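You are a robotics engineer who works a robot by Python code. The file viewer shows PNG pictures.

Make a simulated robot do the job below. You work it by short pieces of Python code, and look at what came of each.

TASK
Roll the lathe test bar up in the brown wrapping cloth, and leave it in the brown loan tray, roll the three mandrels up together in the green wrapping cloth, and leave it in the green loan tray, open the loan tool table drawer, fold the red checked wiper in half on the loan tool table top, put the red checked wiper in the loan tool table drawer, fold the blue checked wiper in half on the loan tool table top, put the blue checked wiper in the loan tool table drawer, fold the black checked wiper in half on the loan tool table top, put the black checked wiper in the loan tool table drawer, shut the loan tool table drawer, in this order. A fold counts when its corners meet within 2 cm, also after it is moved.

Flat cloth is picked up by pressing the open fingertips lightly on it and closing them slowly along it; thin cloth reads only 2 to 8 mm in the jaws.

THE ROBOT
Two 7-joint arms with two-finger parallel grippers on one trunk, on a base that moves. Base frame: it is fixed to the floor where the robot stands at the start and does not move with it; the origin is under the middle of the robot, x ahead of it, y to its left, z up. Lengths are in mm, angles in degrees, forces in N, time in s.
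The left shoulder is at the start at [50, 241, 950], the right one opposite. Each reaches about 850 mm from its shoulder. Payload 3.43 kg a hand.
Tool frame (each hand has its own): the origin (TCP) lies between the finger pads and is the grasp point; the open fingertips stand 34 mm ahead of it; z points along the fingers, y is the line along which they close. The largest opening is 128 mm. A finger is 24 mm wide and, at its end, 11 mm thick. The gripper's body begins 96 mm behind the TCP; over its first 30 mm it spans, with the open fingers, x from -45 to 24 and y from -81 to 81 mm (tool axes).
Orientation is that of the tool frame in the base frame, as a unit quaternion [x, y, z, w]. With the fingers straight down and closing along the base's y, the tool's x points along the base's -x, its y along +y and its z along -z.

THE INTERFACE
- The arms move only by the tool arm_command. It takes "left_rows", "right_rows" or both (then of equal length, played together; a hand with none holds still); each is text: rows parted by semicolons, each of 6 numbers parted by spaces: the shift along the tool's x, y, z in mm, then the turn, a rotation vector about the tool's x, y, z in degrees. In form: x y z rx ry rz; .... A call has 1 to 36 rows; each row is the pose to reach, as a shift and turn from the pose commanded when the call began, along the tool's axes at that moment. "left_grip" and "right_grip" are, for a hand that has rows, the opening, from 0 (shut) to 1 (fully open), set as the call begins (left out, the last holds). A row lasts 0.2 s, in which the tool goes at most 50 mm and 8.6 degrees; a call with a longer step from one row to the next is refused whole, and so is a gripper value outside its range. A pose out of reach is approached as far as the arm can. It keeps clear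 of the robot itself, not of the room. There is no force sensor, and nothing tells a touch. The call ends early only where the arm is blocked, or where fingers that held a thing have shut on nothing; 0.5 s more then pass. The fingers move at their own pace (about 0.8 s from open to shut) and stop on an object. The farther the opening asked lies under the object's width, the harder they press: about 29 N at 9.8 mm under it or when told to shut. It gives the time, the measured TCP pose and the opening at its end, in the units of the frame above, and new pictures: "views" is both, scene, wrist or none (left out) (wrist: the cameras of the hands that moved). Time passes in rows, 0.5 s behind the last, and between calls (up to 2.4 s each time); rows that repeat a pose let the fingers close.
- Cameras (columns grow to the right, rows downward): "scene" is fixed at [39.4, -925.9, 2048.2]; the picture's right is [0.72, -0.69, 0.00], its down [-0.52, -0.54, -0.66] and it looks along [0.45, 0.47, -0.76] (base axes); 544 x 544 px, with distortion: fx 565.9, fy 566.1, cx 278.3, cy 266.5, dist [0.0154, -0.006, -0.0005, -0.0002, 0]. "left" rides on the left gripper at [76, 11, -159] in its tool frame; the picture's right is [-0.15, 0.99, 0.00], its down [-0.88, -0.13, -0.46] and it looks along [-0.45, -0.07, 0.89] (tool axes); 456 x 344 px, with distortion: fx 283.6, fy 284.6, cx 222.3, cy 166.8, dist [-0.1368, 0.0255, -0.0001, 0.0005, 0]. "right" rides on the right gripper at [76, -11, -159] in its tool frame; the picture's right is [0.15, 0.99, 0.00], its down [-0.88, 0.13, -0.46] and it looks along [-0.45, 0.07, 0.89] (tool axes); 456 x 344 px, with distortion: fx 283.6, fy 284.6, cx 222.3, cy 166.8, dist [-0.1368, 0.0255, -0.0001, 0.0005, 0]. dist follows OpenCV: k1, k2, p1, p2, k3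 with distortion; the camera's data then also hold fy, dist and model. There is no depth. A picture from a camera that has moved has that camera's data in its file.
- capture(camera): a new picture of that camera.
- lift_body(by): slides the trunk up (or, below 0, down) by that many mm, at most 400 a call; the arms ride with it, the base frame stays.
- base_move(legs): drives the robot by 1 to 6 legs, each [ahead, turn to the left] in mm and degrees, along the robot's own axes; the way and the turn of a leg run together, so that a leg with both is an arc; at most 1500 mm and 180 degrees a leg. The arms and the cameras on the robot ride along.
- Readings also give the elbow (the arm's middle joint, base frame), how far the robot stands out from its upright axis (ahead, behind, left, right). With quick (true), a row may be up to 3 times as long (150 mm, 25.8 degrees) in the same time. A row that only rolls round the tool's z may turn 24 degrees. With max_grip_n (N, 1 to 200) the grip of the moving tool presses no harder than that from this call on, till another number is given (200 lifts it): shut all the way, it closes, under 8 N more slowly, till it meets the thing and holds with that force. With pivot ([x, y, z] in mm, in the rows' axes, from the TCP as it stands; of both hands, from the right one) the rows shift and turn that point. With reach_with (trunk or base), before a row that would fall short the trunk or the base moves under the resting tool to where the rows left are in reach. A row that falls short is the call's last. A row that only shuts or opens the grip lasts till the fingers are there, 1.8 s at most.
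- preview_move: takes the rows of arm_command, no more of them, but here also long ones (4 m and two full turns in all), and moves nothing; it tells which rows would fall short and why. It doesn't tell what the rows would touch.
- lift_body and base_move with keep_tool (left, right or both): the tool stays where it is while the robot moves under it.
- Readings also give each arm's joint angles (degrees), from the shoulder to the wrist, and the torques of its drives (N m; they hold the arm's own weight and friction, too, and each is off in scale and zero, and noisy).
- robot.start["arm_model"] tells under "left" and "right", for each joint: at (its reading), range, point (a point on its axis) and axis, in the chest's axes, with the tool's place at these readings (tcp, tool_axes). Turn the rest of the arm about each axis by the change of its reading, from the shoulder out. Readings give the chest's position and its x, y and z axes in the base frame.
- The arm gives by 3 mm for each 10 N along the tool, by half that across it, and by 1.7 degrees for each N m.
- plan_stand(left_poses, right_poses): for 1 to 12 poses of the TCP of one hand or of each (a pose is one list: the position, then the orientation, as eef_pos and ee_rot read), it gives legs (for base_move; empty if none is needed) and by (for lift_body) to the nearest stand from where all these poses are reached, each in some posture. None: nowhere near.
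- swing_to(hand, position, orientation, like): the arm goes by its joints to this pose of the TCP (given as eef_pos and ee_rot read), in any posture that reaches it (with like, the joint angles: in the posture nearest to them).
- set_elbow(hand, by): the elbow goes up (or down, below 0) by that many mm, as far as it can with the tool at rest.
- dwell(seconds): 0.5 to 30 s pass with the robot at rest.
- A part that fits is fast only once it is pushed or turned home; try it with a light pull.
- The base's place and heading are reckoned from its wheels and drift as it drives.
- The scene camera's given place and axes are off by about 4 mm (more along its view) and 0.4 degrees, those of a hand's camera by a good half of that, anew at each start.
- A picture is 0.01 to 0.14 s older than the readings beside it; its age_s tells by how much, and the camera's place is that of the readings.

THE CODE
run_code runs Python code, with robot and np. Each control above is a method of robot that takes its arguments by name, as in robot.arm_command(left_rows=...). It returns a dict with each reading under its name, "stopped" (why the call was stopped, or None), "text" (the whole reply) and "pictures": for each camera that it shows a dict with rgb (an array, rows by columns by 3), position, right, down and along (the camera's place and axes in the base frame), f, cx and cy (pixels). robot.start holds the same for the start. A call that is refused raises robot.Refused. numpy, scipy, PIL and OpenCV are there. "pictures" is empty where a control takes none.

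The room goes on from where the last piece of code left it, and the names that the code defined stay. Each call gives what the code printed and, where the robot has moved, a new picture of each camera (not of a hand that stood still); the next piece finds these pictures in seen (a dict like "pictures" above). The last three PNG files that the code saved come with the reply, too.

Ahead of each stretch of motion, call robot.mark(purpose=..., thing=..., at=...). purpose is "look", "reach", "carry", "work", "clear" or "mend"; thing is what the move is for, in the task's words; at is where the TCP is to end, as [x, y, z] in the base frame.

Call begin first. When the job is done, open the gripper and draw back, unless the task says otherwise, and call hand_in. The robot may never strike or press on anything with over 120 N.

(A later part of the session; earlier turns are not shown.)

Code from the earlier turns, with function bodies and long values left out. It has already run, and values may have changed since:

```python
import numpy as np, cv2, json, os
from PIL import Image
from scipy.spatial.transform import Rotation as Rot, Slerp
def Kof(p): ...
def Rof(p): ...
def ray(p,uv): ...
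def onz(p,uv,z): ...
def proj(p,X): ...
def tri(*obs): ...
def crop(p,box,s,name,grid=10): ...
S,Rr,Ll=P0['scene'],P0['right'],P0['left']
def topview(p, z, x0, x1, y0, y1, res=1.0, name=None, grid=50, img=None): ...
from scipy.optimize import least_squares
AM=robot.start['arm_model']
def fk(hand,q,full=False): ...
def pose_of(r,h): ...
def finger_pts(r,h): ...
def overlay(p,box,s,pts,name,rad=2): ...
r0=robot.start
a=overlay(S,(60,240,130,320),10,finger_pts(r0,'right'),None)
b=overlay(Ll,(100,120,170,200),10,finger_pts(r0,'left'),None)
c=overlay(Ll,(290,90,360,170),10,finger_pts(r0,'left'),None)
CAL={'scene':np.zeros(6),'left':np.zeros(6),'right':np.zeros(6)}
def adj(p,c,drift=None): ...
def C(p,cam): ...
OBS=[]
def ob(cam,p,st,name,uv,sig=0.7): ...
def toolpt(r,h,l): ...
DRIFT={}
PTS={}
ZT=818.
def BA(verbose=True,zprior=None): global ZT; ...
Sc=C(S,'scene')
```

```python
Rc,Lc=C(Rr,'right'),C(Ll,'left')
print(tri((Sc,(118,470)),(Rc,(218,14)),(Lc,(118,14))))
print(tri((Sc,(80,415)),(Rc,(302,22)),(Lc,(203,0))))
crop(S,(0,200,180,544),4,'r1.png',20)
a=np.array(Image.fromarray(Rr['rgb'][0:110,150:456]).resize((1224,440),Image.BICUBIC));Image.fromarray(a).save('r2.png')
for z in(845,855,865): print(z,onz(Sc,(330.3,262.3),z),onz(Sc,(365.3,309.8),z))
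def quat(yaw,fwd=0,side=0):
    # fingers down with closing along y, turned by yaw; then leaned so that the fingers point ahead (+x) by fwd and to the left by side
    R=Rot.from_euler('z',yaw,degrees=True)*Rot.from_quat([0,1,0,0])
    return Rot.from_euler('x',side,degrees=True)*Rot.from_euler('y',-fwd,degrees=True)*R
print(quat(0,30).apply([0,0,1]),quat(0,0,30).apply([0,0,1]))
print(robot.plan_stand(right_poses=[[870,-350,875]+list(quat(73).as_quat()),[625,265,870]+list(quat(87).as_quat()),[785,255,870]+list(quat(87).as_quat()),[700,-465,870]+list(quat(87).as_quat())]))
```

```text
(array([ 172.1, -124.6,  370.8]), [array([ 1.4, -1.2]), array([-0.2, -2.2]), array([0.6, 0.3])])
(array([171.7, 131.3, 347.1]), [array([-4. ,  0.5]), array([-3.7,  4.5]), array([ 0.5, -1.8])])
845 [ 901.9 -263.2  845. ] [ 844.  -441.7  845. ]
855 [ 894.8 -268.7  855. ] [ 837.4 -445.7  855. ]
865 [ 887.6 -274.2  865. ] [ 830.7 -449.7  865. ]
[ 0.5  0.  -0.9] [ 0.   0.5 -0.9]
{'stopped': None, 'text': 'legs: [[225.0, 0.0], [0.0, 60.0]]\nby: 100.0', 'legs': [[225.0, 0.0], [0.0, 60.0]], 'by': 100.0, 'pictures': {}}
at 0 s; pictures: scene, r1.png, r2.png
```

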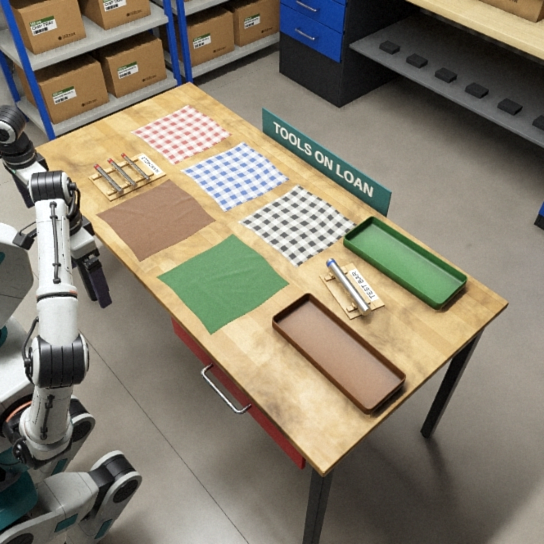

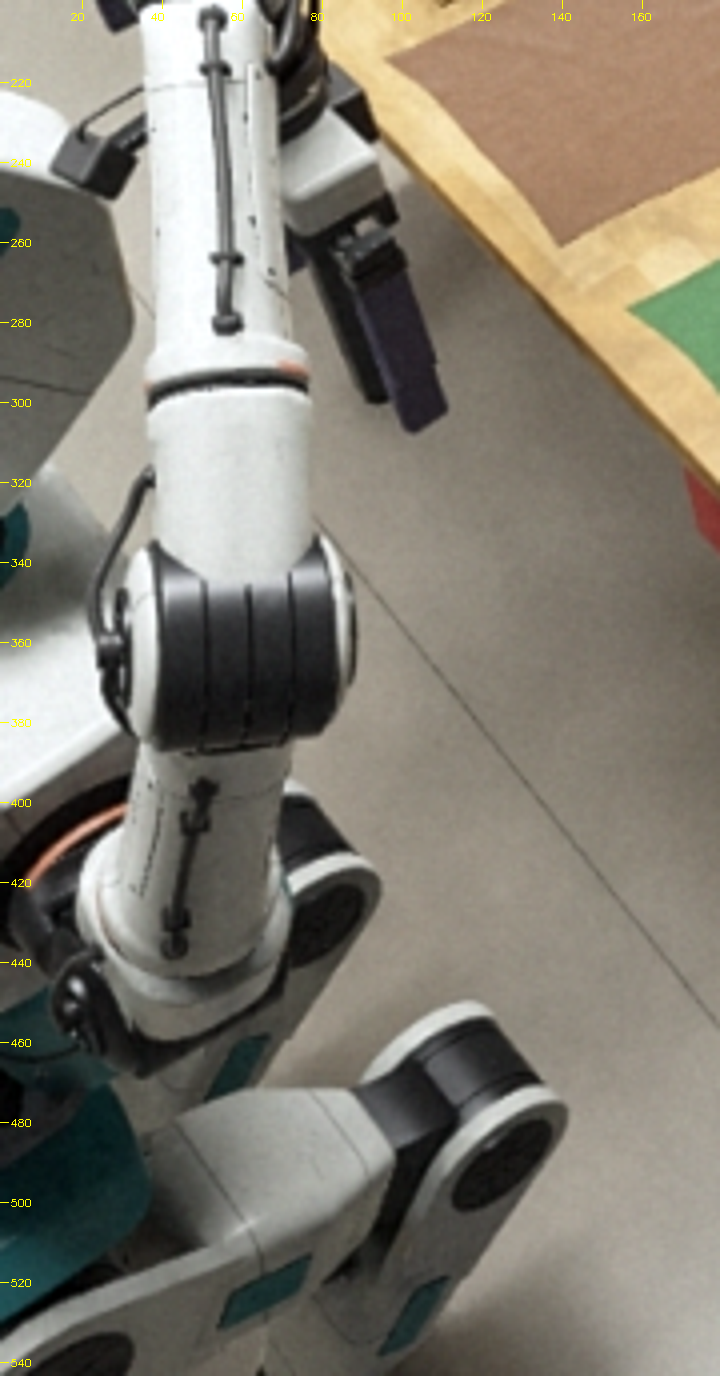

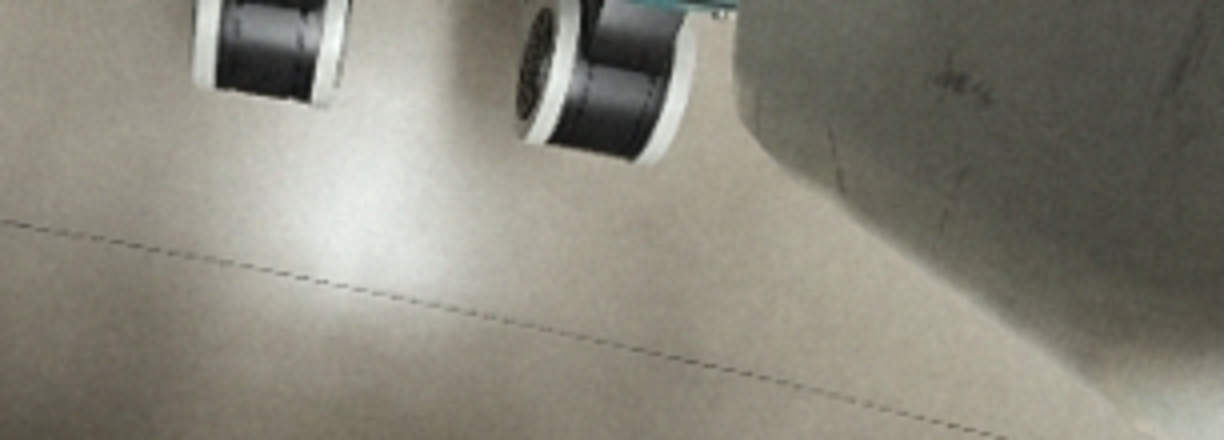

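```python
LAST=dict(robot.start)
CMD={h:pose_of(LAST,h) for h in('left','right')}
PICS=[]
def upd(r,sync=()):
    global LAST
    if 'left_eef_pos' in r or 'right_eef_pos' in r: LAST={**LAST,**r}
    for h in sync: CMD[h]=pose_of(LAST,h)
    return r
def show(r=None,hands=('left','right')):
    r=r or LAST
    print('t',r.get('time'),'stopped',r.get('stopped'),'base',r.get('robot x, y, heading'),'chest',r.get('chest position'))
    for h in hands:
        p,R=pose_of(LAST,h)
        print(' ',h,p,'err',p-CMD[h][0],'rot err',np.degrees((R*CMD[h][1].inv()).as_rotvec()),'open',LAST[h+'_opening'],'q',LAST[h+'_joint angles'],'elb',LAST[h+'_elbow'])
def dense(start,wps,blend):
    P=[np.array(start[0],float)]+[np.array(w[0],float) for w in wps];Rs=[start[1]]
    for w in wps: Rs.append(w[1] if w[1] is not None else Rs[-1])
    L=[max(np.linalg.norm(P[i+1]-P[i]),np.degrees((Rs[i+1]*Rs[i].inv()).magnitude())*5.8,1e-3) for i in range(len(wps))]
    s=np.r_[0,np.cumsum(L)];n=max(int(s[-1]),20);u=np.linspace(0,s[-1],n+1)
    pos=np.stack([np.interp(u,s,[p[k] for p in P]) for k in range(3)],1)
    q=Slerp(s,Rot.concatenate(Rs))(np.clip(u,0,s[-1])).as_quat()
    for i in range(1,len(q)):
        if q[i]@q[i-1]<0:q[i]=-q[i]
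    if blend and len(wps)>1:
        A=np.hstack([pos,q]);B=A.copy();w=int(blend/(s[-1]/n))
        for i in range(len(A)):
            k=min(w,i,len(A)-1-i);B[i]=A[i-k:i+k+1].mean(0)
        pos,q=B[:,:3],B[:,3:]
    return pos,Rot.from_quat(q)
def sample(start,wps,v=40,blend=30,n=None,ease=True):
    pos,Rs=dense(start,wps,blend)
    d=np.maximum(np.linalg.norm(np.diff(pos,axis=0),axis=1),np.degrees((Rs[1:]*Rs[:-1].inv()).magnitude())*5.8)+1e-9
    s=np.r_[0,np.cumsum(d)]
    if n is None: n=max(int(np.ceil(s[-1]/v+(1.0 if ease else 0))),1)
    w=np.ones(n)
    if ease and n>=3: w[0]=w[-1]=0.5
    u=np.cumsum(w)/w.sum()*s[-1]
    p=np.stack([np.interp(u,s,pos[:,k]) for k in range(3)],1);R=Slerp(s,Rs)(np.clip(u,0,s[-1]))
    return [(p[i],R[i]) for i in range(n)]
def rows(h,poses):
    p0,R0=CMD[h]
    return '; '.join(' '.join('%.2f'%x for x in np.r_[R0.inv().apply(p-p0),np.degrees((R0.inv()*R).as_rotvec())]) for p,R in poses)
def plan(v=40,blend=30,n=None,ease=True,**kw):
    if n is None: n=max(len(sample(CMD[h],w,v,blend,None,ease)) for h,w in kw.items())
    return {h:sample(CMD[h],w,v,blend,n,ease) for h,w in kw.items()}
def prev(pl):
    r=robot.preview_move(**{h+'_rows':rows(h,p) for h,p in pl.items()});print(len(next(iter(pl.values()))),'rows:',r['text']);return r
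def run(pl,grip=None,views=None,**kw):
    a={h+'_rows':rows(h,p) for h,p in pl.items()}
    for h,g in (grip or {}).items(): a[h+'_grip']=float(np.clip(g/128.,0,1))
    if views: a['views']=views
    r=upd(robot.arm_command(**a,**kw))
    for h,p in pl.items(): CMD[h]=p[-1]
    if r['stopped'] or 'short' in r['text']: print('!!',r['text'])
    return r
def hold(*hands,n=1): return {h:[CMD[h]]*n for h in hands}
def snap(*cams):
    out={}
    for c in cams:
        r=robot.capture(camera=c);out[c]=r['pictures'][c]
    return out
robot.mark(purpose='reach',thing='lathe test bar',at=[866,-357,880])
upd(robot.lift_body(by=170),('left','right'));show()
r=upd(robot.base_move(legs=[[260,15]]),('left','right'));show();print(r['text'])
```

```text
t 2.6 stopped None base [-0.7, -0.7, -0.0] chest [0.2, -0.0, 1120.3]
  left [ 333.2  168.5 1296.8] err [0. 0. 0.] rot err [0. 0. 0.] open 128.1 q [161.8, 25.3, -117.3, 75.8, 149.2, -115.2, 48.0] elb [149.0, 358.0, 1391.0]
  right [ 288.6  -97.6 1318.1] err [0. 0. 0.] rot err [0. 0. 0.] open 128.1 q [165.1, 16.8, -113.3, 72.7, 157.5, -114.9, 56.1] elb [135.0, -313.0, 1410.0]
t 4.8 stopped None base [256.1, 32.9, 15.0] chest [257.2, 33.5, 1120.3]
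  left [ 535.9  281.7 1297.3] err [0. 0. 0.] rot err [0. 0. 0.] open 128.1 q [161.8, 25.3, -117.3, 75.7, 149.2, -115.3, 48.0] elb [309.0, 417.0, 1391.0]
  right [ 560.9   13.  1318.5] err [0. 0. 0.] rot err [0. 0. 0.] open 128.1 q [165.1, 16.8, -113.3, 72.5, 157.5, -115.0, 56.1] elb [468.0, -235.0, 1410.0]
time: 4.8
left_eef_pos: [535.9, 281.7, 1297.3]
left_ee_rot: [-0.129, 0.992, 0.002, -0.001]
left_opening: 128.1
left_joint angles: [161.8, 25.3, -117.3, 75.7, 149.2, -115.3, 48.0]
left_joint torques: [5.92, -0.96, 3.75, -6.67, 0.0, -0.08, 0.03]
left_elbow: [309.0, 417.0, 1391.0]
right_eef_pos: [560.9, 13.0, 1318.5]
right_ee_rot: [-0.131, 0.991, 0.001, 0.001]
right_opening: 128.1
right_joint angles: [165.1, 16.8, -113.3, 72.5, 157.5, -115.0, 56.1]
right_joint torques: [5.78, 1.15, 2.87, -5.58, -0.02, 0.01, 0.09]
right_elbow: [468.0, -235.0, 1410.0]
trunk travel left (down, up): [-292.0, 110.0]
robot x, y, heading: [256.1, 32.9, 15.0]
stands out: [380.0, 280.0, 430.0, 390.0]
chest position: [257.2, 33.5, 1120.3]
chest axes: [[0.9668, 0.2555, -0.0004], [-0.2555, 0.9668, -0.0001], [0.0003, 0.0002, 1.0]]
at 5 s; pictures: scene, right, left
```

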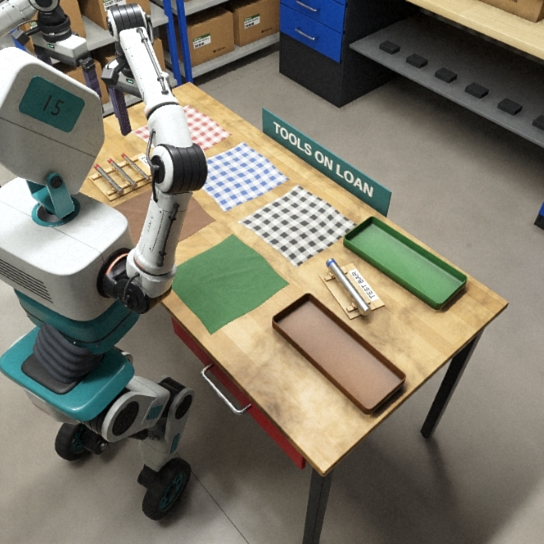

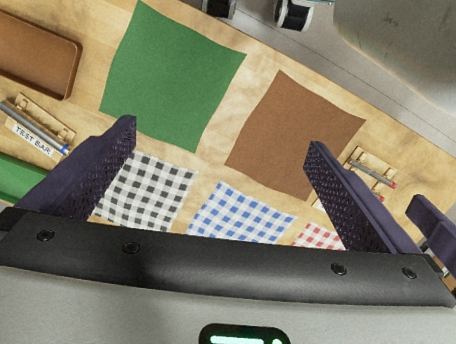

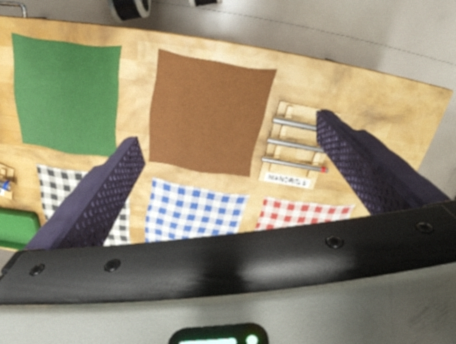

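```python
P1=dict(seen)
crop(P1['right'],(0,0,400,250),4,'r1.png',20)
crop(P1['left'],(0,0,400,250),4,'l1.png',20)
crop(P1['right'],(0,80,100,170),10,'r2.png',10)
```

```text
at 5 s; pictures: r1.png, l1.png, r2.png
```

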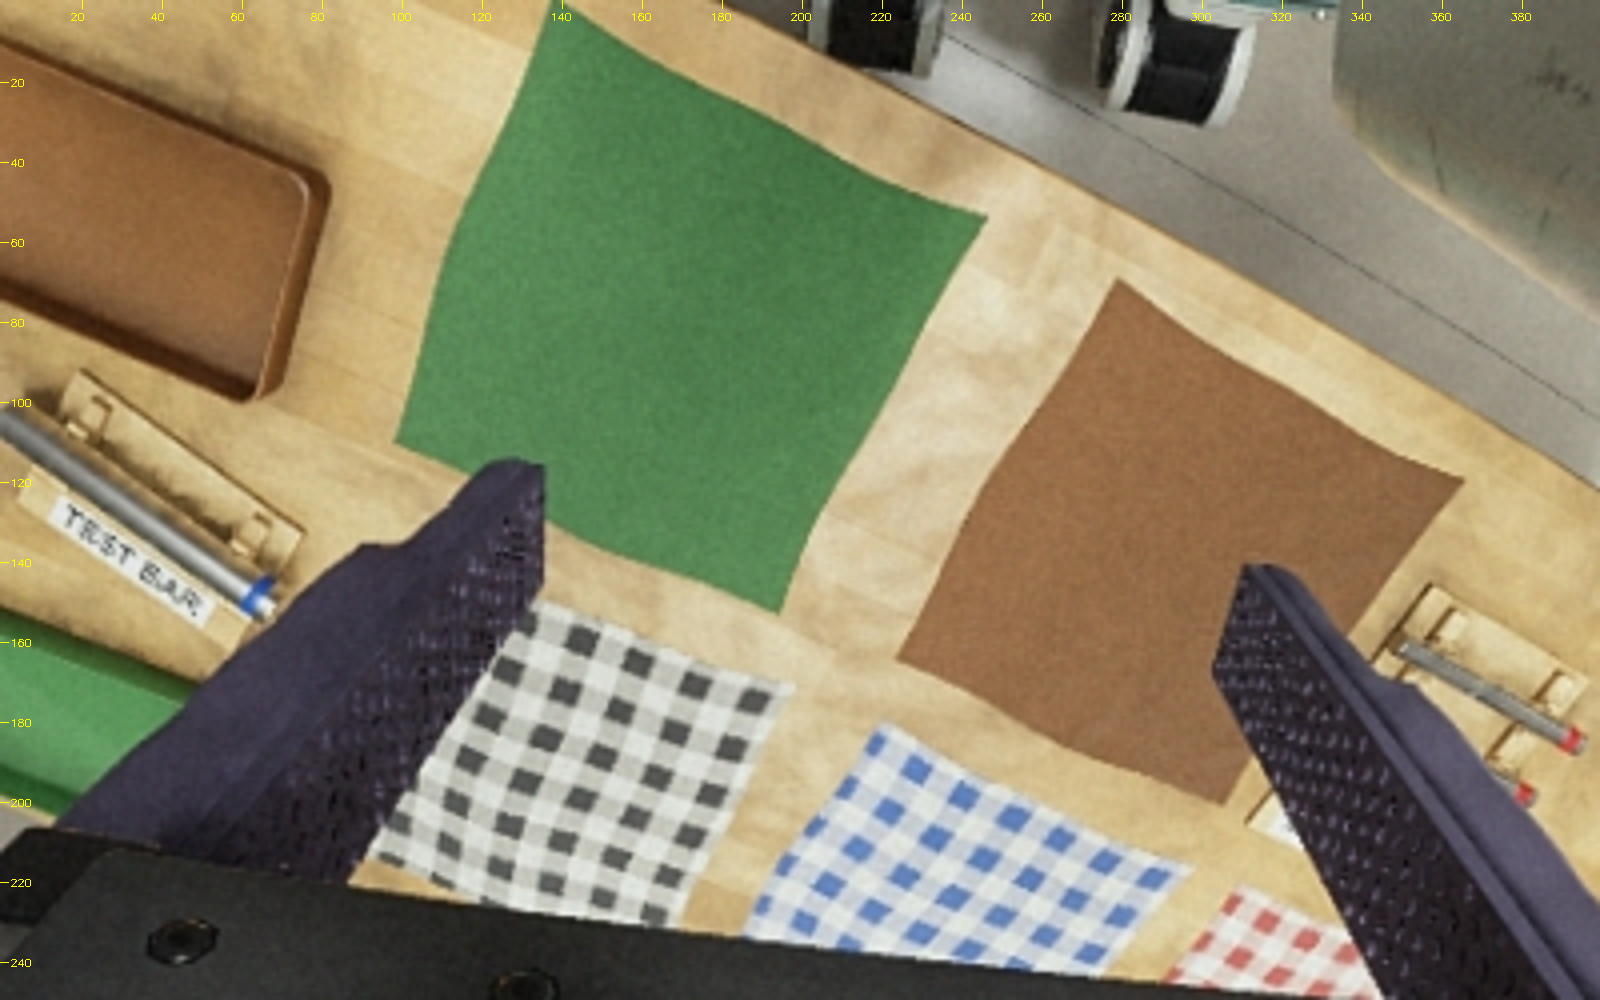

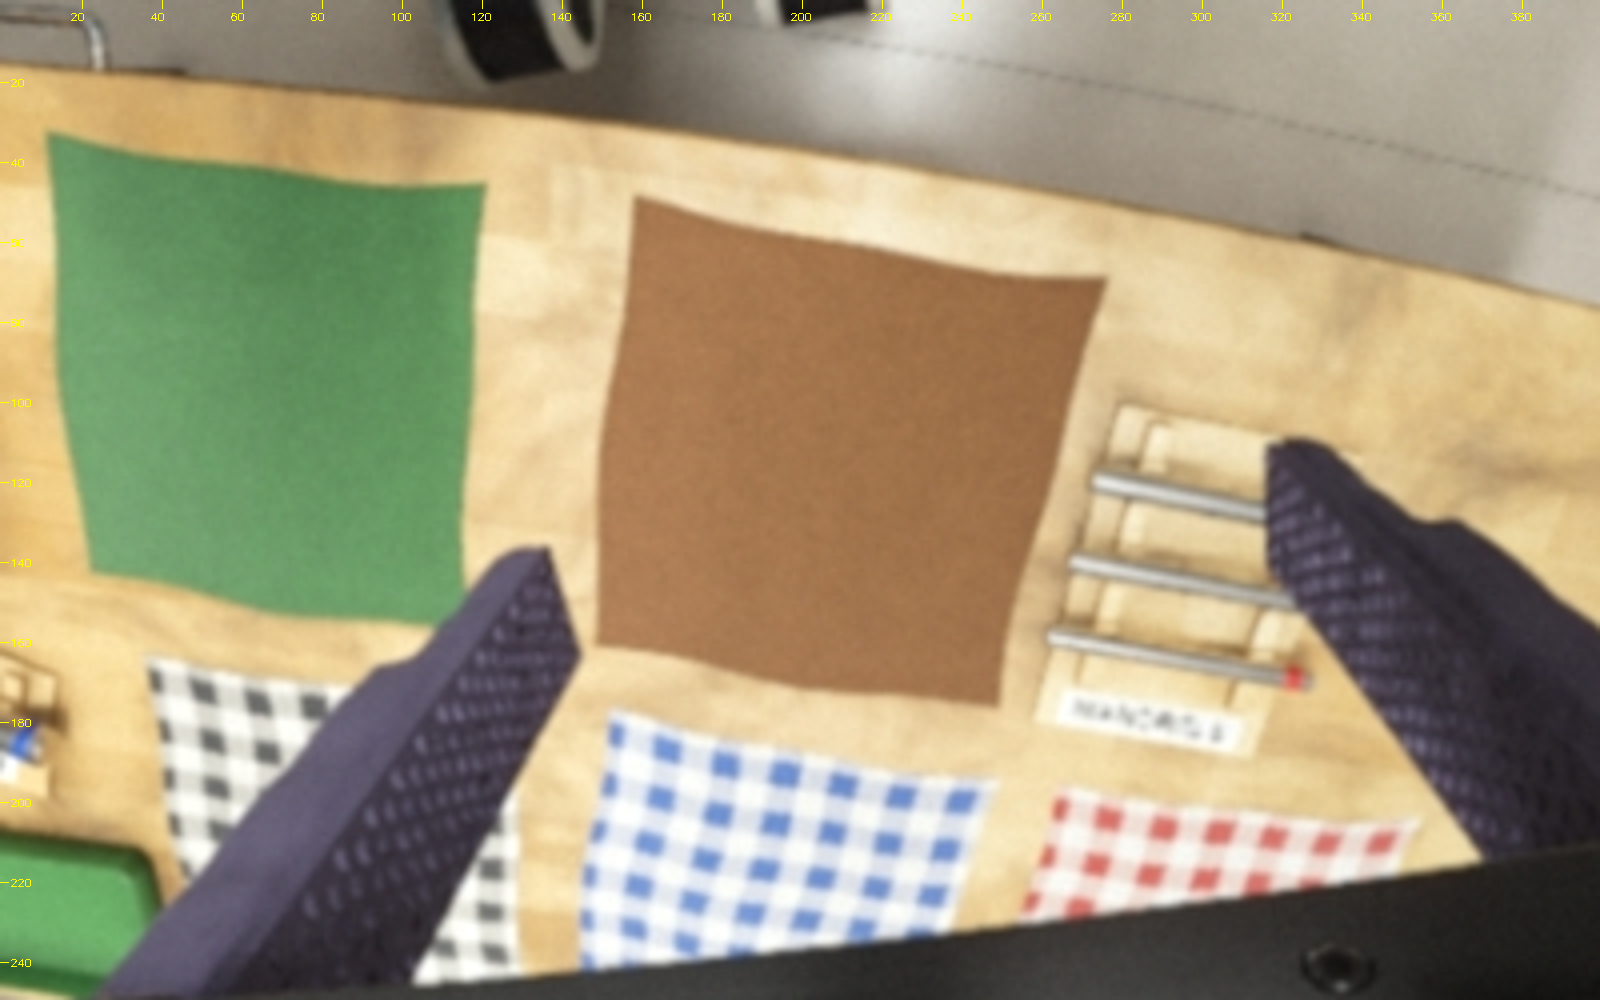

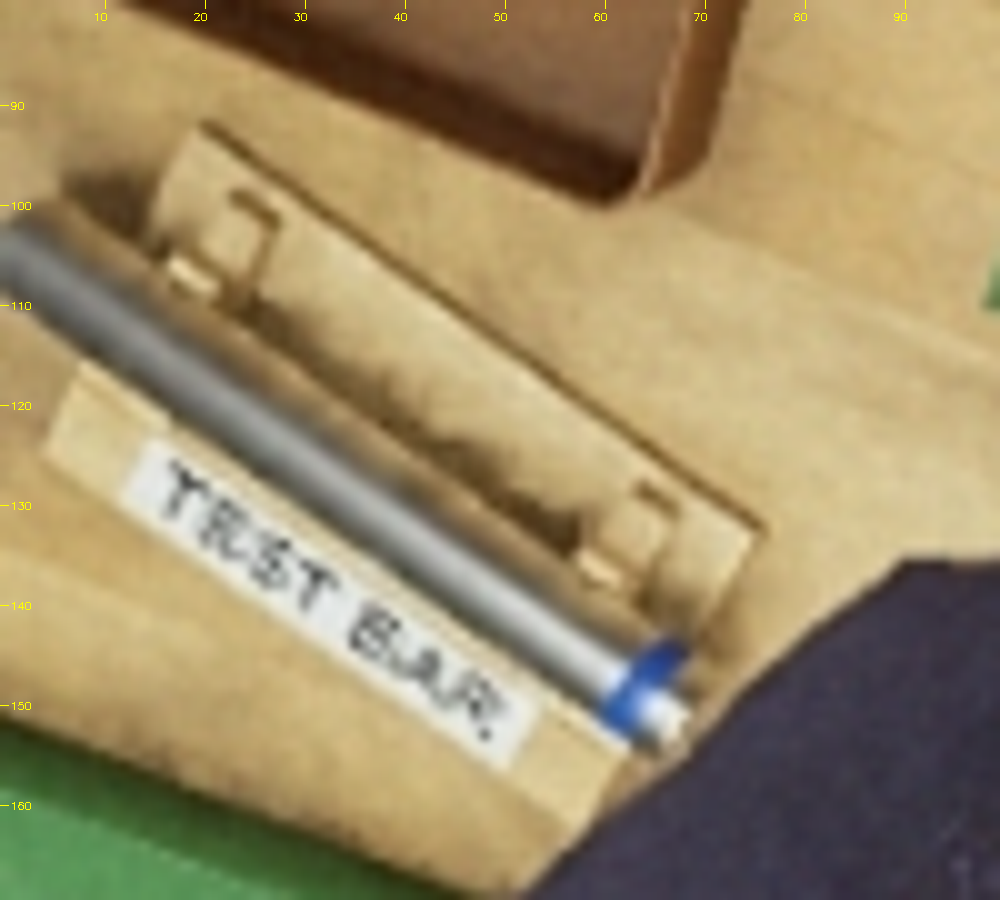

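```python
def px(X,Y,s,x0=0,y0=0): return (X/s-.5+x0,Y/s-.5+y0)
R1,L1=P1['right'],P1['left']
for n,s,r,l in [('T_gNR',None,None,(46,131)),('T_gNL',None,(989,216),(488,182)),('T_bNR',None,(1117,277),(635,195)),
 ('T_gFR',(868,851),(393,441),(90,571)),('T_gFL',(699,701),(780,615),None),('T_bNL',(288,642),(1466,480),(1108,276)),
 ('T_bFR',(648,662),(895,660),(596,646)),('T_bFL',(507,537),(1225,805),(1000,708)),('T_kNL',(712,667),(797,686),None),('T_uNR',(677,636),(881,722),(610,708)),('T_uNL',(540,512),(1195,866),(999,780))]:
    if s: ob('scene',S,0,n,px(*s,3))
    if r: ob('right',R1,1,n,px(*r,4))
    if l: ob('left',L1,1,n,px(*l,4))
ob('scene',S,0,'band',px(312,218,12,305,245),1);ob('right',R1,1,'band',px(645,688,10,0,80),1)
ob('scene',S,0,'m1band',px(202,320,12,80,140));ob('right',R1,1,'m1band',px(1570,740,4))
ob('scene',S,0,'m2band',px(365,254,12,80,140));ob('right',R1,1,'m2band',px(1525,795,4))
ob('scene',S,0,'m3band',px(523,186,12,80,140));ob('left',L1,1,'m3band',px(1294,678,4))
ob('scene',S,0,'m1end',px(487,608,12,80,140));ob('right',R1,1,'m1end',px(1401,648,4));ob('left',L1,1,'m1end',px(1093,481,4))
ob('scene',S,0,'m2end',px(655,543,12,80,140));ob('left',L1,1,'m2end',px(1069,562,4))
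ob('scene',S,0,'m3end',px(815,466,12,80,140));ob('left',L1,1,'m3end',px(1048,634,4))
BA()
Sc=C(S,'scene')
zb=PTS['band'][2]
print(onz(Sc,(330.,261.8),zb),onz(Sc,(365.3,309.8),zb))
```

```text
cal {'scene': array([-1.08, -3.48,  2.29,  0.25,  0.54, -0.04]), 'left': array([-1.02,  0.81,  4.23, -0.07, -0.46, -0.18]), 'right': array([-1.21, -1.52, -0.54,  0.11,  0.17,  0.05])} 
ZT 817.6 drift {1: array([2.89, 0.63, 0.03])}
{'T_bFL': [807.3, 378.1, 817.7], 'T_bFR': [793.3, 118.3, 817.5], 'T_bNL': [537.3, 396.4, 817.9], 'T_bNR': [521.9, 137.8, 817.7], 'T_gFL': [793.4, 38.1, 817.6], 'T_gFR': [777.4, -221.3, 817.7], 'T_gNL': [522.4, 57.0, 817.7], 'T_gNR': [506.9, -201.2, 817.4], 'T_kNL': [836.3, 66.5, 817.6], 'T_uNL': [861.1, 386.1, 817.8], 'T_uNR': [838.9, 127.4, 817.5], 'band': [891.9, -270.9, 855.7], 'dBL': [492.7, -32.6, 669.9], 'dBR': [470.3, -576.3, 668.4], 'h1': [483.8, -225.0, 728.5], 'h2': [476.6, -384.9, 727.7], 'm1band': [652.2, 555.4, 851.9], 'm1end': [642.7, 401.9, 851.3], 'm2band': [703.8, 559.3, 844.6], 'm2end': [692.1, 397.8, 847.6], 'm3band': [750.8, 548.9, 848.8], 'm3end': [739.2, 393.4, 848.2]}
big resid [('scene', 0, 'h1', array([ 0.7, -1.3]))]
[ 894.3 -267.5  855.7] [ 836.2 -446.   855.7]
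at 5 s; pictures: none, as the robot has not moved
```

```python
pl=plan(right=[([835,-320,1040],quat(68)),([862,-357,960],quat(72))],v=48)
prev(pl)
pl2=plan(right=[([835,-320,1040],quat(68)),([862,-357,960],quat(72)),([862,-357,879],None)],v=48);prev(pl2)
pl3=plan(right=[([835,-320,1040],quat(68)),([862,-357,879],quat(72)),([850,-340,960],None),([622,262,940],quat(86.6)),([622,262,858],None)],v=49,n=36);
try: prev(pl3)
except Exception as e: print(e)
```

```text
14 rows: every row is in reach
16 rows: every row is in reach
36 rows: every row is in reach
at 5 s; pictures: scene
```

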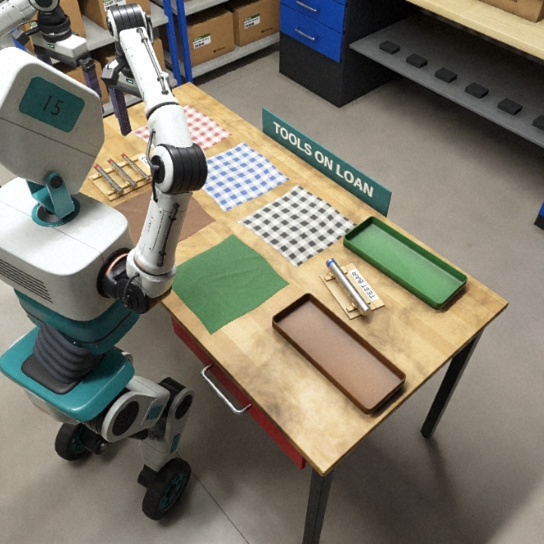

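```python
robot.mark(purpose='reach',thing='lathe test bar',at=[862,-357,879])
r=run(pl,grip={'right':64},views='both');show()
p=r['pictures']['right'];P2=p
pc=adj(p,CAL['right'],DRIFT[1])
A,B=np.array([894.3,-266,855.]),np.array([836.2,-446,855.]);d=(B-A)/np.linalg.norm(B-A);nrm=np.array([d[1],-d[0],0])
overlay(pc,(0,0,456,344),3,[A+t*(B-A)+s*nrm*13.5 for t in np.linspace(0,1,9) for s in(-1,1)],'o1.png');
```

```text
t 8.1 stopped None base [256.5, 33.0, 15.0] chest [257.4, 33.6, 1120.7]
  left [ 535.9  281.9 1297.5] err [0.  0.2 0.2] rot err [0. 0. 0.] open 128.1 q [161.8, 25.4, -117.3, 75.8, 149.2, -115.2, 48.0] elb [310.0, 417.1, 1391.0]
  right [ 861.2 -357.6  959.6] err [-0.8 -0.6 -0.4] rot err [ 0.2 -0.   0. ] open 63.8 q [118.1, 65.1, -118.4, 68.1, 101.7, -91.9, -56.9] elb [567.0, -417.0, 1181.0]
at 8 s; pictures: scene, right, o1.png
```

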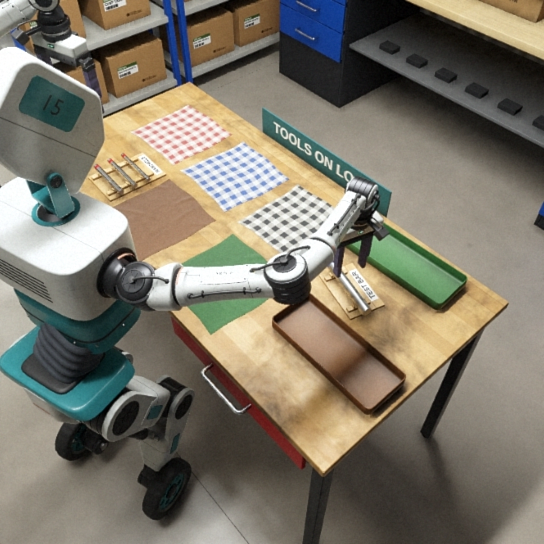

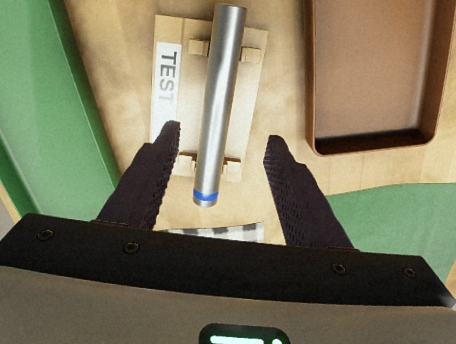

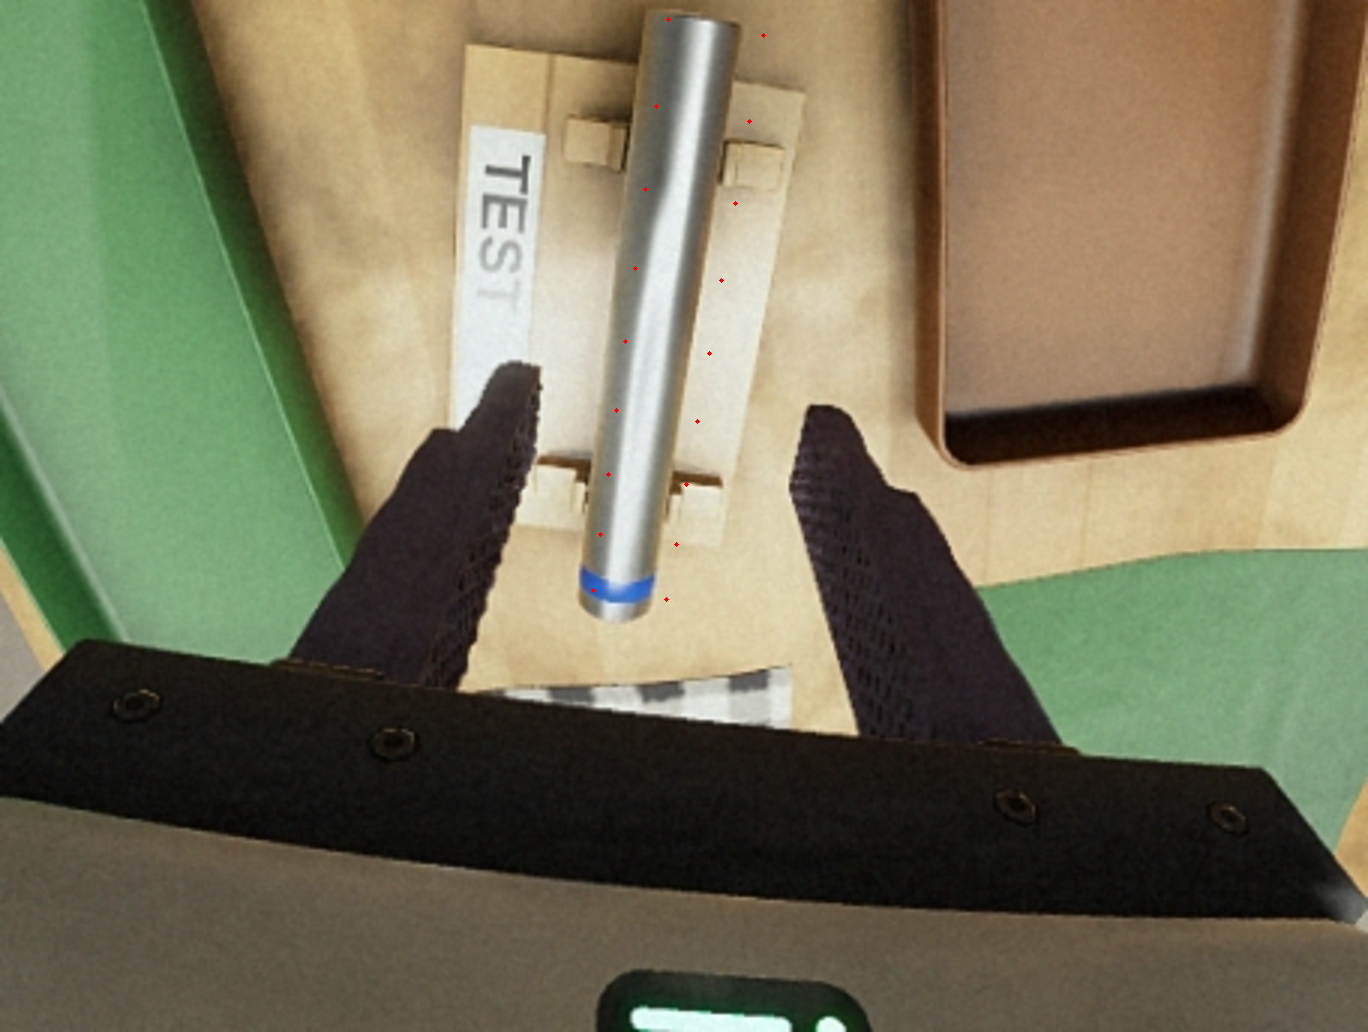

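```python
ob('right',P2,1,'rkFR',px(467,44,3));ob('right',P2,1,'rkNR',px(805,92,3));ob('right',P2,1,'rkNL',px(722,545,3),1.5)
ob('scene',S,0,'rkNR',px(545,888,12,305,245));ob('scene',S,0,'rkFR',px(958,718,12,305,245));ob('scene',S,0,'rkNL',px(168,372,12,305,245))
ob('right',R1,1,'rkNR',px(203,128,10,0,80));ob('right',R1,1,'rkNL',px(760,533,10,0,80));ob('right',R1,1,'rkFR',px(42,455,10,0,80),1)
ob('right',P2,1,'T_kNR',px(791,665,3));ob('scene',S,0,'T_kNR',px(890,802,3),1);ob('left',L1,1,'T_kNR',px(147,657,4));ob('right',R1,1,'T_kNR',px(533,596,4),1)
ob('right',P2,1,'band',px(618,574,3),2)
BA()
ST=1
def W(p,cam,st=None): 
    st=ST if st is None else st
    return adj(p,CAL[cam],DRIFT.get(st) if cam!='scene' else None)
def toodo(X,st=None):
    d=DRIFT[ST if st is None else st];piv=np.array([650,0,0.])
    return Rot.from_euler('z',-d[2],degrees=True).apply(np.array(X,float)-piv-[d[0],d[1],0])+piv
Sc=C(S,'scene');pc=C(P2,'right')
for z in(845,850,855):
    e=[onz(pc,px(*u,3),z) for u in((645,12),(740,24),(580,575),(656,583))]
    print(z,'hand',(e[0]+e[1])/2,(e[2]+e[3])/2,np.linalg.norm(e[0]-e[1]),np.linalg.norm(e[2]-e[3]),'scene',toodo(onz(Sc,(365.3,309.8),z)),toodo(onz(Sc,px(312,218,12,305,245),z)))
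```

```text
cal {'scene': array([-1.65, -4.21, -0.75,  0.2 ,  0.63, -0.04]), 'left': array([-1.38,  0.82,  4.3 , -0.06, -0.35, -0.19]), 'right': array([-1.07, -1.45, -0.65,  0.13,  0.13,  0.06])} 
ZT 815.1 drift {1: array([ 3.87,  0.66, -0.07])}
{'T_bFL': [810.1, 379.1, 815.1], 'T_bFR': [795.7, 118.5, 815.0], 'T_bNL': [539.1, 397.8, 815.4], 'T_bNR': [523.4, 138.3, 815.3], 'T_gFL': [795.6, 37.8, 815.2], 'T_gFR': [779.2, -222.2, 815.2], 'T_gNL': [523.8, 57.2, 815.3], 'T_gNR': [508.2, -201.8, 815.0], 'T_kNL': [838.8, 66.3, 815.1], 'T_kNR': [838.0, -190.4, 814.8], 'T_uNL': [864.1, 387.0, 815.2], 'T_uNR': [841.4, 127.5, 815.0], 'band': [896.9, -272.9, 851.0], 'dBL': [494.0, -32.6, 667.1], 'dBR': [470.9, -578.1, 666.6], 'h1': [485.0, -225.7, 726.0], 'h2': [477.7, -386.1, 725.3], 'm1band': [655.3, 558.8, 847.8], 'm1end': [645.0, 403.3, 848.7], 'm2band': [707.2, 562.6, 840.4], 'm2end': [694.6, 399.1, 844.9], 'm3band': [753.9, 551.2, 845.5], 'm3end': [741.9, 394.6, 845.5], 'rkFR': [913.7, -457.4, 820.0], 'rkNL': [858.5, -262.9, 821.5], 'rkNR': [808.8, -423.8, 819.7]}
big resid [('scene', 0, 'tool', array([-1.5, -0.5])), ('scene', 0, 'h1', array([ 0.7, -1.3])), ('right', 1, 'T_kNR', array([-27.6, -13.3])), ('right', 1, 'band', array([1.4, 0.3]))]
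845 hand [ 838.9 -450.8  845. ] [ 896.2 -268.   845. ] 27.738594874845955 28.972882501073002 scene [ 840.9 -444.3  845. ] [ 898.1 -267.2  845. ]
850 hand [ 839.1 -450.6  850. ] [ 895.4 -271.1  850. ] 27.23076668286641 28.442457416336488 scene [ 837.6 -446.3  850. ] [ 894.5 -270.   850. ]
855 hand [ 839.3 -450.3  855. ] [ 894.5 -274.1  855. ] 26.722938490886754 27.91203233160008 scene [ 834.3 -448.3  855. ] [ 891.  -272.7  855. ]
at 8 s; pictures: none, as the robot has not moved
```

```python
OBS[:]=[o for o in OBS if not(isinstance(o[3],str) and o[3]=='T_kNR' and o[0]=='right' and o[4][1]<160)]
BA()
pc=C(P2,'right');Sc=C(S,'scene')
for z in(848,851,854):
    e=[onz(pc,px(*u,3),z) for u in((645,12),(740,24),(580,575),(656,583))]
    print(z,'hand',(e[0]+e[1])/2,(e[2]+e[3])/2,'scene',toodo(onz(Sc,(365.3,309.8),z)),toodo(onz(Sc,px(312,218,12,305,245),z)))
```

```text
cal {'scene': array([-1.19, -4.07, -0.2 ,  0.23,  0.59, -0.08]), 'left': array([-1.05,  0.72,  4.23, -0.09, -0.44, -0.21]), 'right': array([-1.06, -1.62, -0.51,  0.09,  0.13,  0.02])} 
ZT 816.7 drift {1: array([ 3.17,  0.87, -0.02])}
{'T_bFL': [808.6, 378.6, 816.7], 'T_bFR': [794.6, 118.5, 816.5], 'T_bNL': [538.2, 396.9, 816.9], 'T_bNR': [522.7, 137.9, 816.8], 'T_gFL': [794.7, 38.1, 816.7], 'T_gFR': [778.6, -221.8, 816.7], 'T_gNL': [523.1, 57.0, 816.7], 'T_gNR': [507.7, -201.7, 816.5], 'T_kNL': [837.7, 66.5, 816.6], 'T_kNR': [837.2, -192.0, 816.5], 'T_uNL': [862.5, 386.6, 816.8], 'T_uNR': [840.2, 127.5, 816.6], 'band': [896.6, -272.2, 851.3], 'dBL': [493.5, -32.8, 668.8], 'dBR': [471.2, -577.6, 667.3], 'h1': [484.6, -225.5, 727.7], 'h2': [477.4, -385.7, 726.8], 'm1band': [653.4, 556.5, 850.5], 'm1end': [643.7, 402.5, 850.3], 'm2band': [705.1, 560.4, 843.3], 'm2end': [693.2, 398.3, 846.6], 'm3band': [752.1, 549.8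, 847.7], 'm3end': [740.4, 393.9, 847.2], 'rkFR': [913.3, -456.7, 820.8], 'rkNL': [858.3, -262.2, 821.8], 'rkNR': [808.7, -423.3, 820.2]}
big resid [('scene', 0, 'tool', array([-1.4, -0.4])), ('scene', 0, 'h1', array([ 0.7, -1.4]))]
848 hand [ 839.1 -450.6  848. ] [ 895.7 -269.8  848. ] scene [ 839.5 -444.9  848. ] [ 896.5 -268.2  848. ]
851 hand [ 839.2 -450.4  851. ] [ 895.2 -271.6  851. ] scene [ 837.5 -446.1  851. ] [ 894.4 -269.8  851. ]
854 hand [ 839.4 -450.2  854. ] [ 894.7 -273.4  854. ] scene [ 835.5 -447.3  854. ] [ 892.2 -271.5  854. ]
at 8 s; pictures: none, as the robot has not moved
```

```python
robot.mark(purpose='reach',thing='lathe test bar',at=[868,-358,875])
run(plan(right=[([868,-358,915],quat(72.5)),([868,-358,875],None)],v=30,blend=15))
r=run(hold('right'),grip={'right':0},views='wrist');show(hands=['right'])
pl=plan(right=[([868,-358,945],None),([760,-50,965],quat(80)),([634,263,925],quat(86.6)),([634,263,880],None)],left=[([545,420,1150],quat(-40)),([555,420,950],quat(-93.4))],v=48,blend=40)
prev(pl)
```

```text
t 10.3 stopped None base [256.6, 33.0, 15.0] chest [257.5, 33.4, 1120.2]
  right [ 867.3 -358.5  874.8] err [-0.7 -0.5 -0.2] rot err [ 0.2 -0.   0. ] open 27.6 q [108.7, 64.9, -121.1, 67.8, 102.8, -80.1, -57.9] elb [575.0, -415.0, 1158.0]
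17 rows: every row is in reach
at 10 s; pictures: scene, right
```

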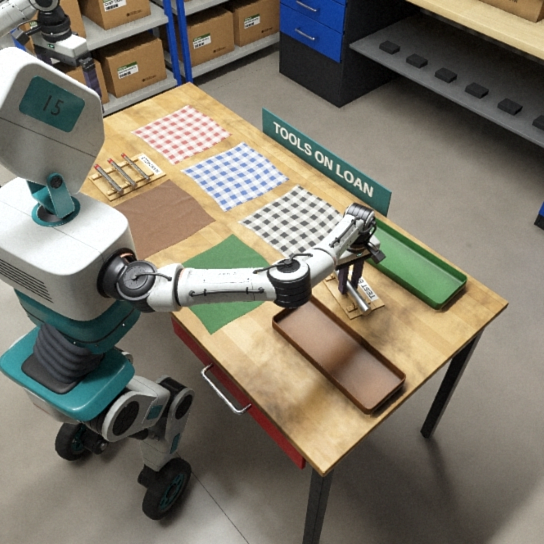

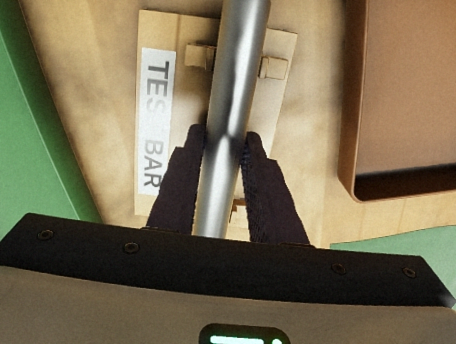

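```python
robot.mark(purpose='carry',thing='lathe test bar',at=[630,261,857])
pl=plan(right=[([868,-358,945],None),([760,-50,965],quat(80)),([630,261,930],quat(86.6)),([630,261,880],None)],left=[([545,420,1150],quat(-40)),([555,420,950],quat(-93.4))],v=44,blend=35)
r=run(pl,grip={'left':50},views='both');show()
```

```text
t 15.4 stopped None base [256.5, 33.0, 15.0] chest [257.8, 33.7, 1120.0]
  left [554.5 419.6 950.2] err [-0.5 -0.4  0.2] rot err [0.  0.2 0.1] open 49.7 q [123.1, 65.0, -115.8, 118.4, 104.0, -87.9, -58.1] elb [298.0, 576.0, 1193.0]
  right [629.7 260.7 879.6] err [-0.3 -0.3 -0.4] rot err [0.  0.2 0.1] open 27.7 q [104.8, -12.3, -109.2, 71.5, 111.7, -74.2, 6.4] elb [627.0, -31.0, 1190.0]
at 15 s; pictures: scene, right, left
```

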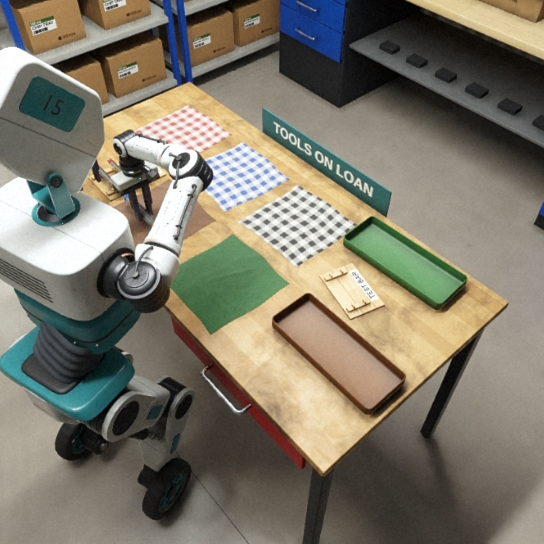

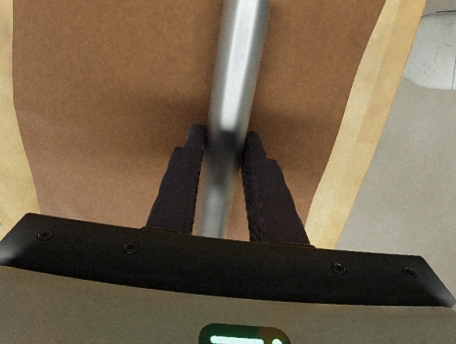

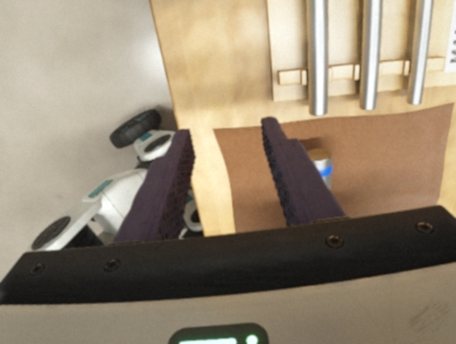

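```python
P3=dict(seen);R3=dict(LAST)
crop(P3['left'],(190,0,456,240),5,'l1.png',10)
print(LAST['right_joint torques'])
```

```text
[16.46, 3.07, 8.69, -4.3, -0.04, 0.02, 0.09]
at 15 s; pictures: l1.png
```

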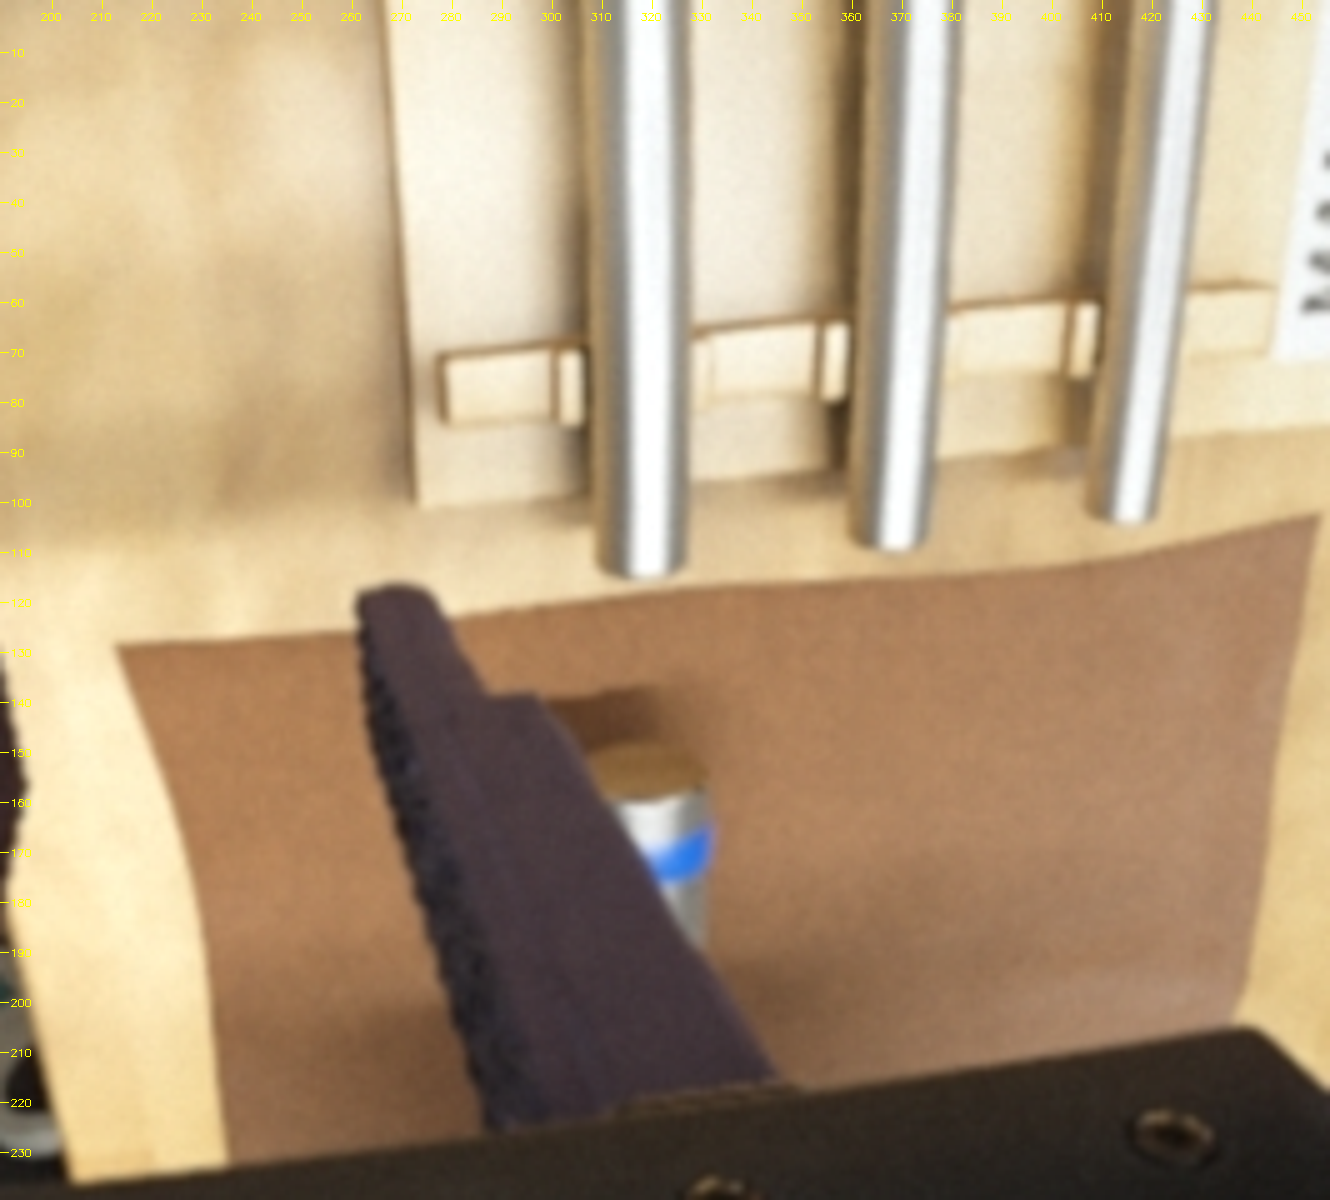

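```python
L3=P3['left']
ob('left',L3,1,'T_bNL',px(115,646,5,190,0),.5);ob('left',L3,1,'T_bFL',px(1323,512,5,190,0),.5)
ob('left',L3,1,'m1end',px(641,562,5,190,0));ob('left',L3,1,'m2end',px(890,537,5,190,0));ob('left',L3,1,'m3end',px(1123,510,5,190,0))
BA()
lc=C(L3,'left')
for z in(850,855,860): print(onz(lc,px(645,770,5,190,0),z))
```

```text
cal {'scene': array([-1.51, -4.64,  0.43,  0.21,  0.59, -0.12]), 'left': array([-0.81,  0.82,  4.22, -0.06, -0.49, -0.25]), 'right': array([-0.94, -1.54, -0.58,  0.11,  0.1 , -0.02])} 
ZT 817.2 drift {1: array([ 2.86,  1.22, -0.02])}
{'T_bFL': [808.2, 377.7, 817.5], 'T_bFR': [793.9, 118.4, 817.0], 'T_bNL': [537.6, 396.3, 817.4], 'T_bNR': [522.2, 137.7, 817.2], 'T_gFL': [794.0, 38.0, 817.1], 'T_gFR': [778.1, -221.7, 817.2], 'T_gNL': [522.7, 56.9, 817.2], 'T_gNR': [507.4, -201.8, 816.9], 'T_kNL': [837.0, 66.4, 817.1], 'T_kNR': [836.8, -192.2, 816.9], 'T_uNL': [861.6, 386.3, 817.2], 'T_uNR': [839.5, 127.4, 817.0], 'band': [896.2, -272.1, 851.6], 'dBL': [493.2, -33.1, 669.0], 'dBR': [471.1, -577.6, 668.1], 'h1': [484.4, -225.7, 728.0], 'h2': [477.3, -385.8, 727.4], 'm1band': [653.0, 557.0, 849.6], 'm1end': [642.8, 403.5, 848.1], 'm2band': [704.8, 560.9, 842.3], 'm2end': [692.6, 398.8, 845.2], 'm3band': [751.5, 549.8, 847.2], 'm3end': [741.6, 395.6, 844.1], 'rkFR': [912.9, -456.4, 821.4], 'rkNL': [857.9, -262.1, 822.2], 'rkNR': [808.4, -423.1, 820.7]}
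big resid [('scene', 0, 'tool', array([-1.3, -0.4])), ('scene', 0, 'h1', array([ 0.7, -1.4]))]
[637.1 359.8 850. ]
[635.8 362.4 855. ]
[634.5 365.  860. ]
at 15 s; pictures: none, as the robot has not moved
```

```python
def jac(h,q):
    m=AM[h];P,T,pts=fk(h,q,True);J=[]
    for i in range(7):
        q2=np.array(q,float);q2[i]+=0.01;J.append((fk(h,q2)[0]-P)/np.radians(0.01)/1000)
    return np.array(J).T
def dforce(h,ra,rb):
    # force on the hand (base frame), from the change of the joint torques
    J=np.array(rb['chest axes']).T@jac(h,rb[h+'_joint angles'])
    dt=np.array(rb[h+'_joint torques'])-np.array(ra[h+'_joint torques'])
    return -np.linalg.lstsq(J.T,dt,rcond=None)[0]
ra=dict(LAST)
r=run(plan(right=[([630,261,856],None)],v=10),views='wrist');show(hands=['right'])
print(LAST['right_joint torques'],dforce('right',ra,LAST))
```

```text
t 16.6 stopped None base [256.5, 33.0, 15.0] chest [257.7, 33.6, 1120.1]
  right [630.  260.2 857.2] err [ 0.  -0.8  1.2] rot err [ 0.1  0.1 -0. ] open 27.7 q [102.4, -12.6, -110.6, 71.4, 109.8, -72.4, 6.8] elb [629.0, -29.0, 1177.0]
[15.02, 2.37, 7.63, -2.83, 0.06, 0.0, 0.16] [1.7 1.4 3.2]
at 17 s; pictures: scene, right
```

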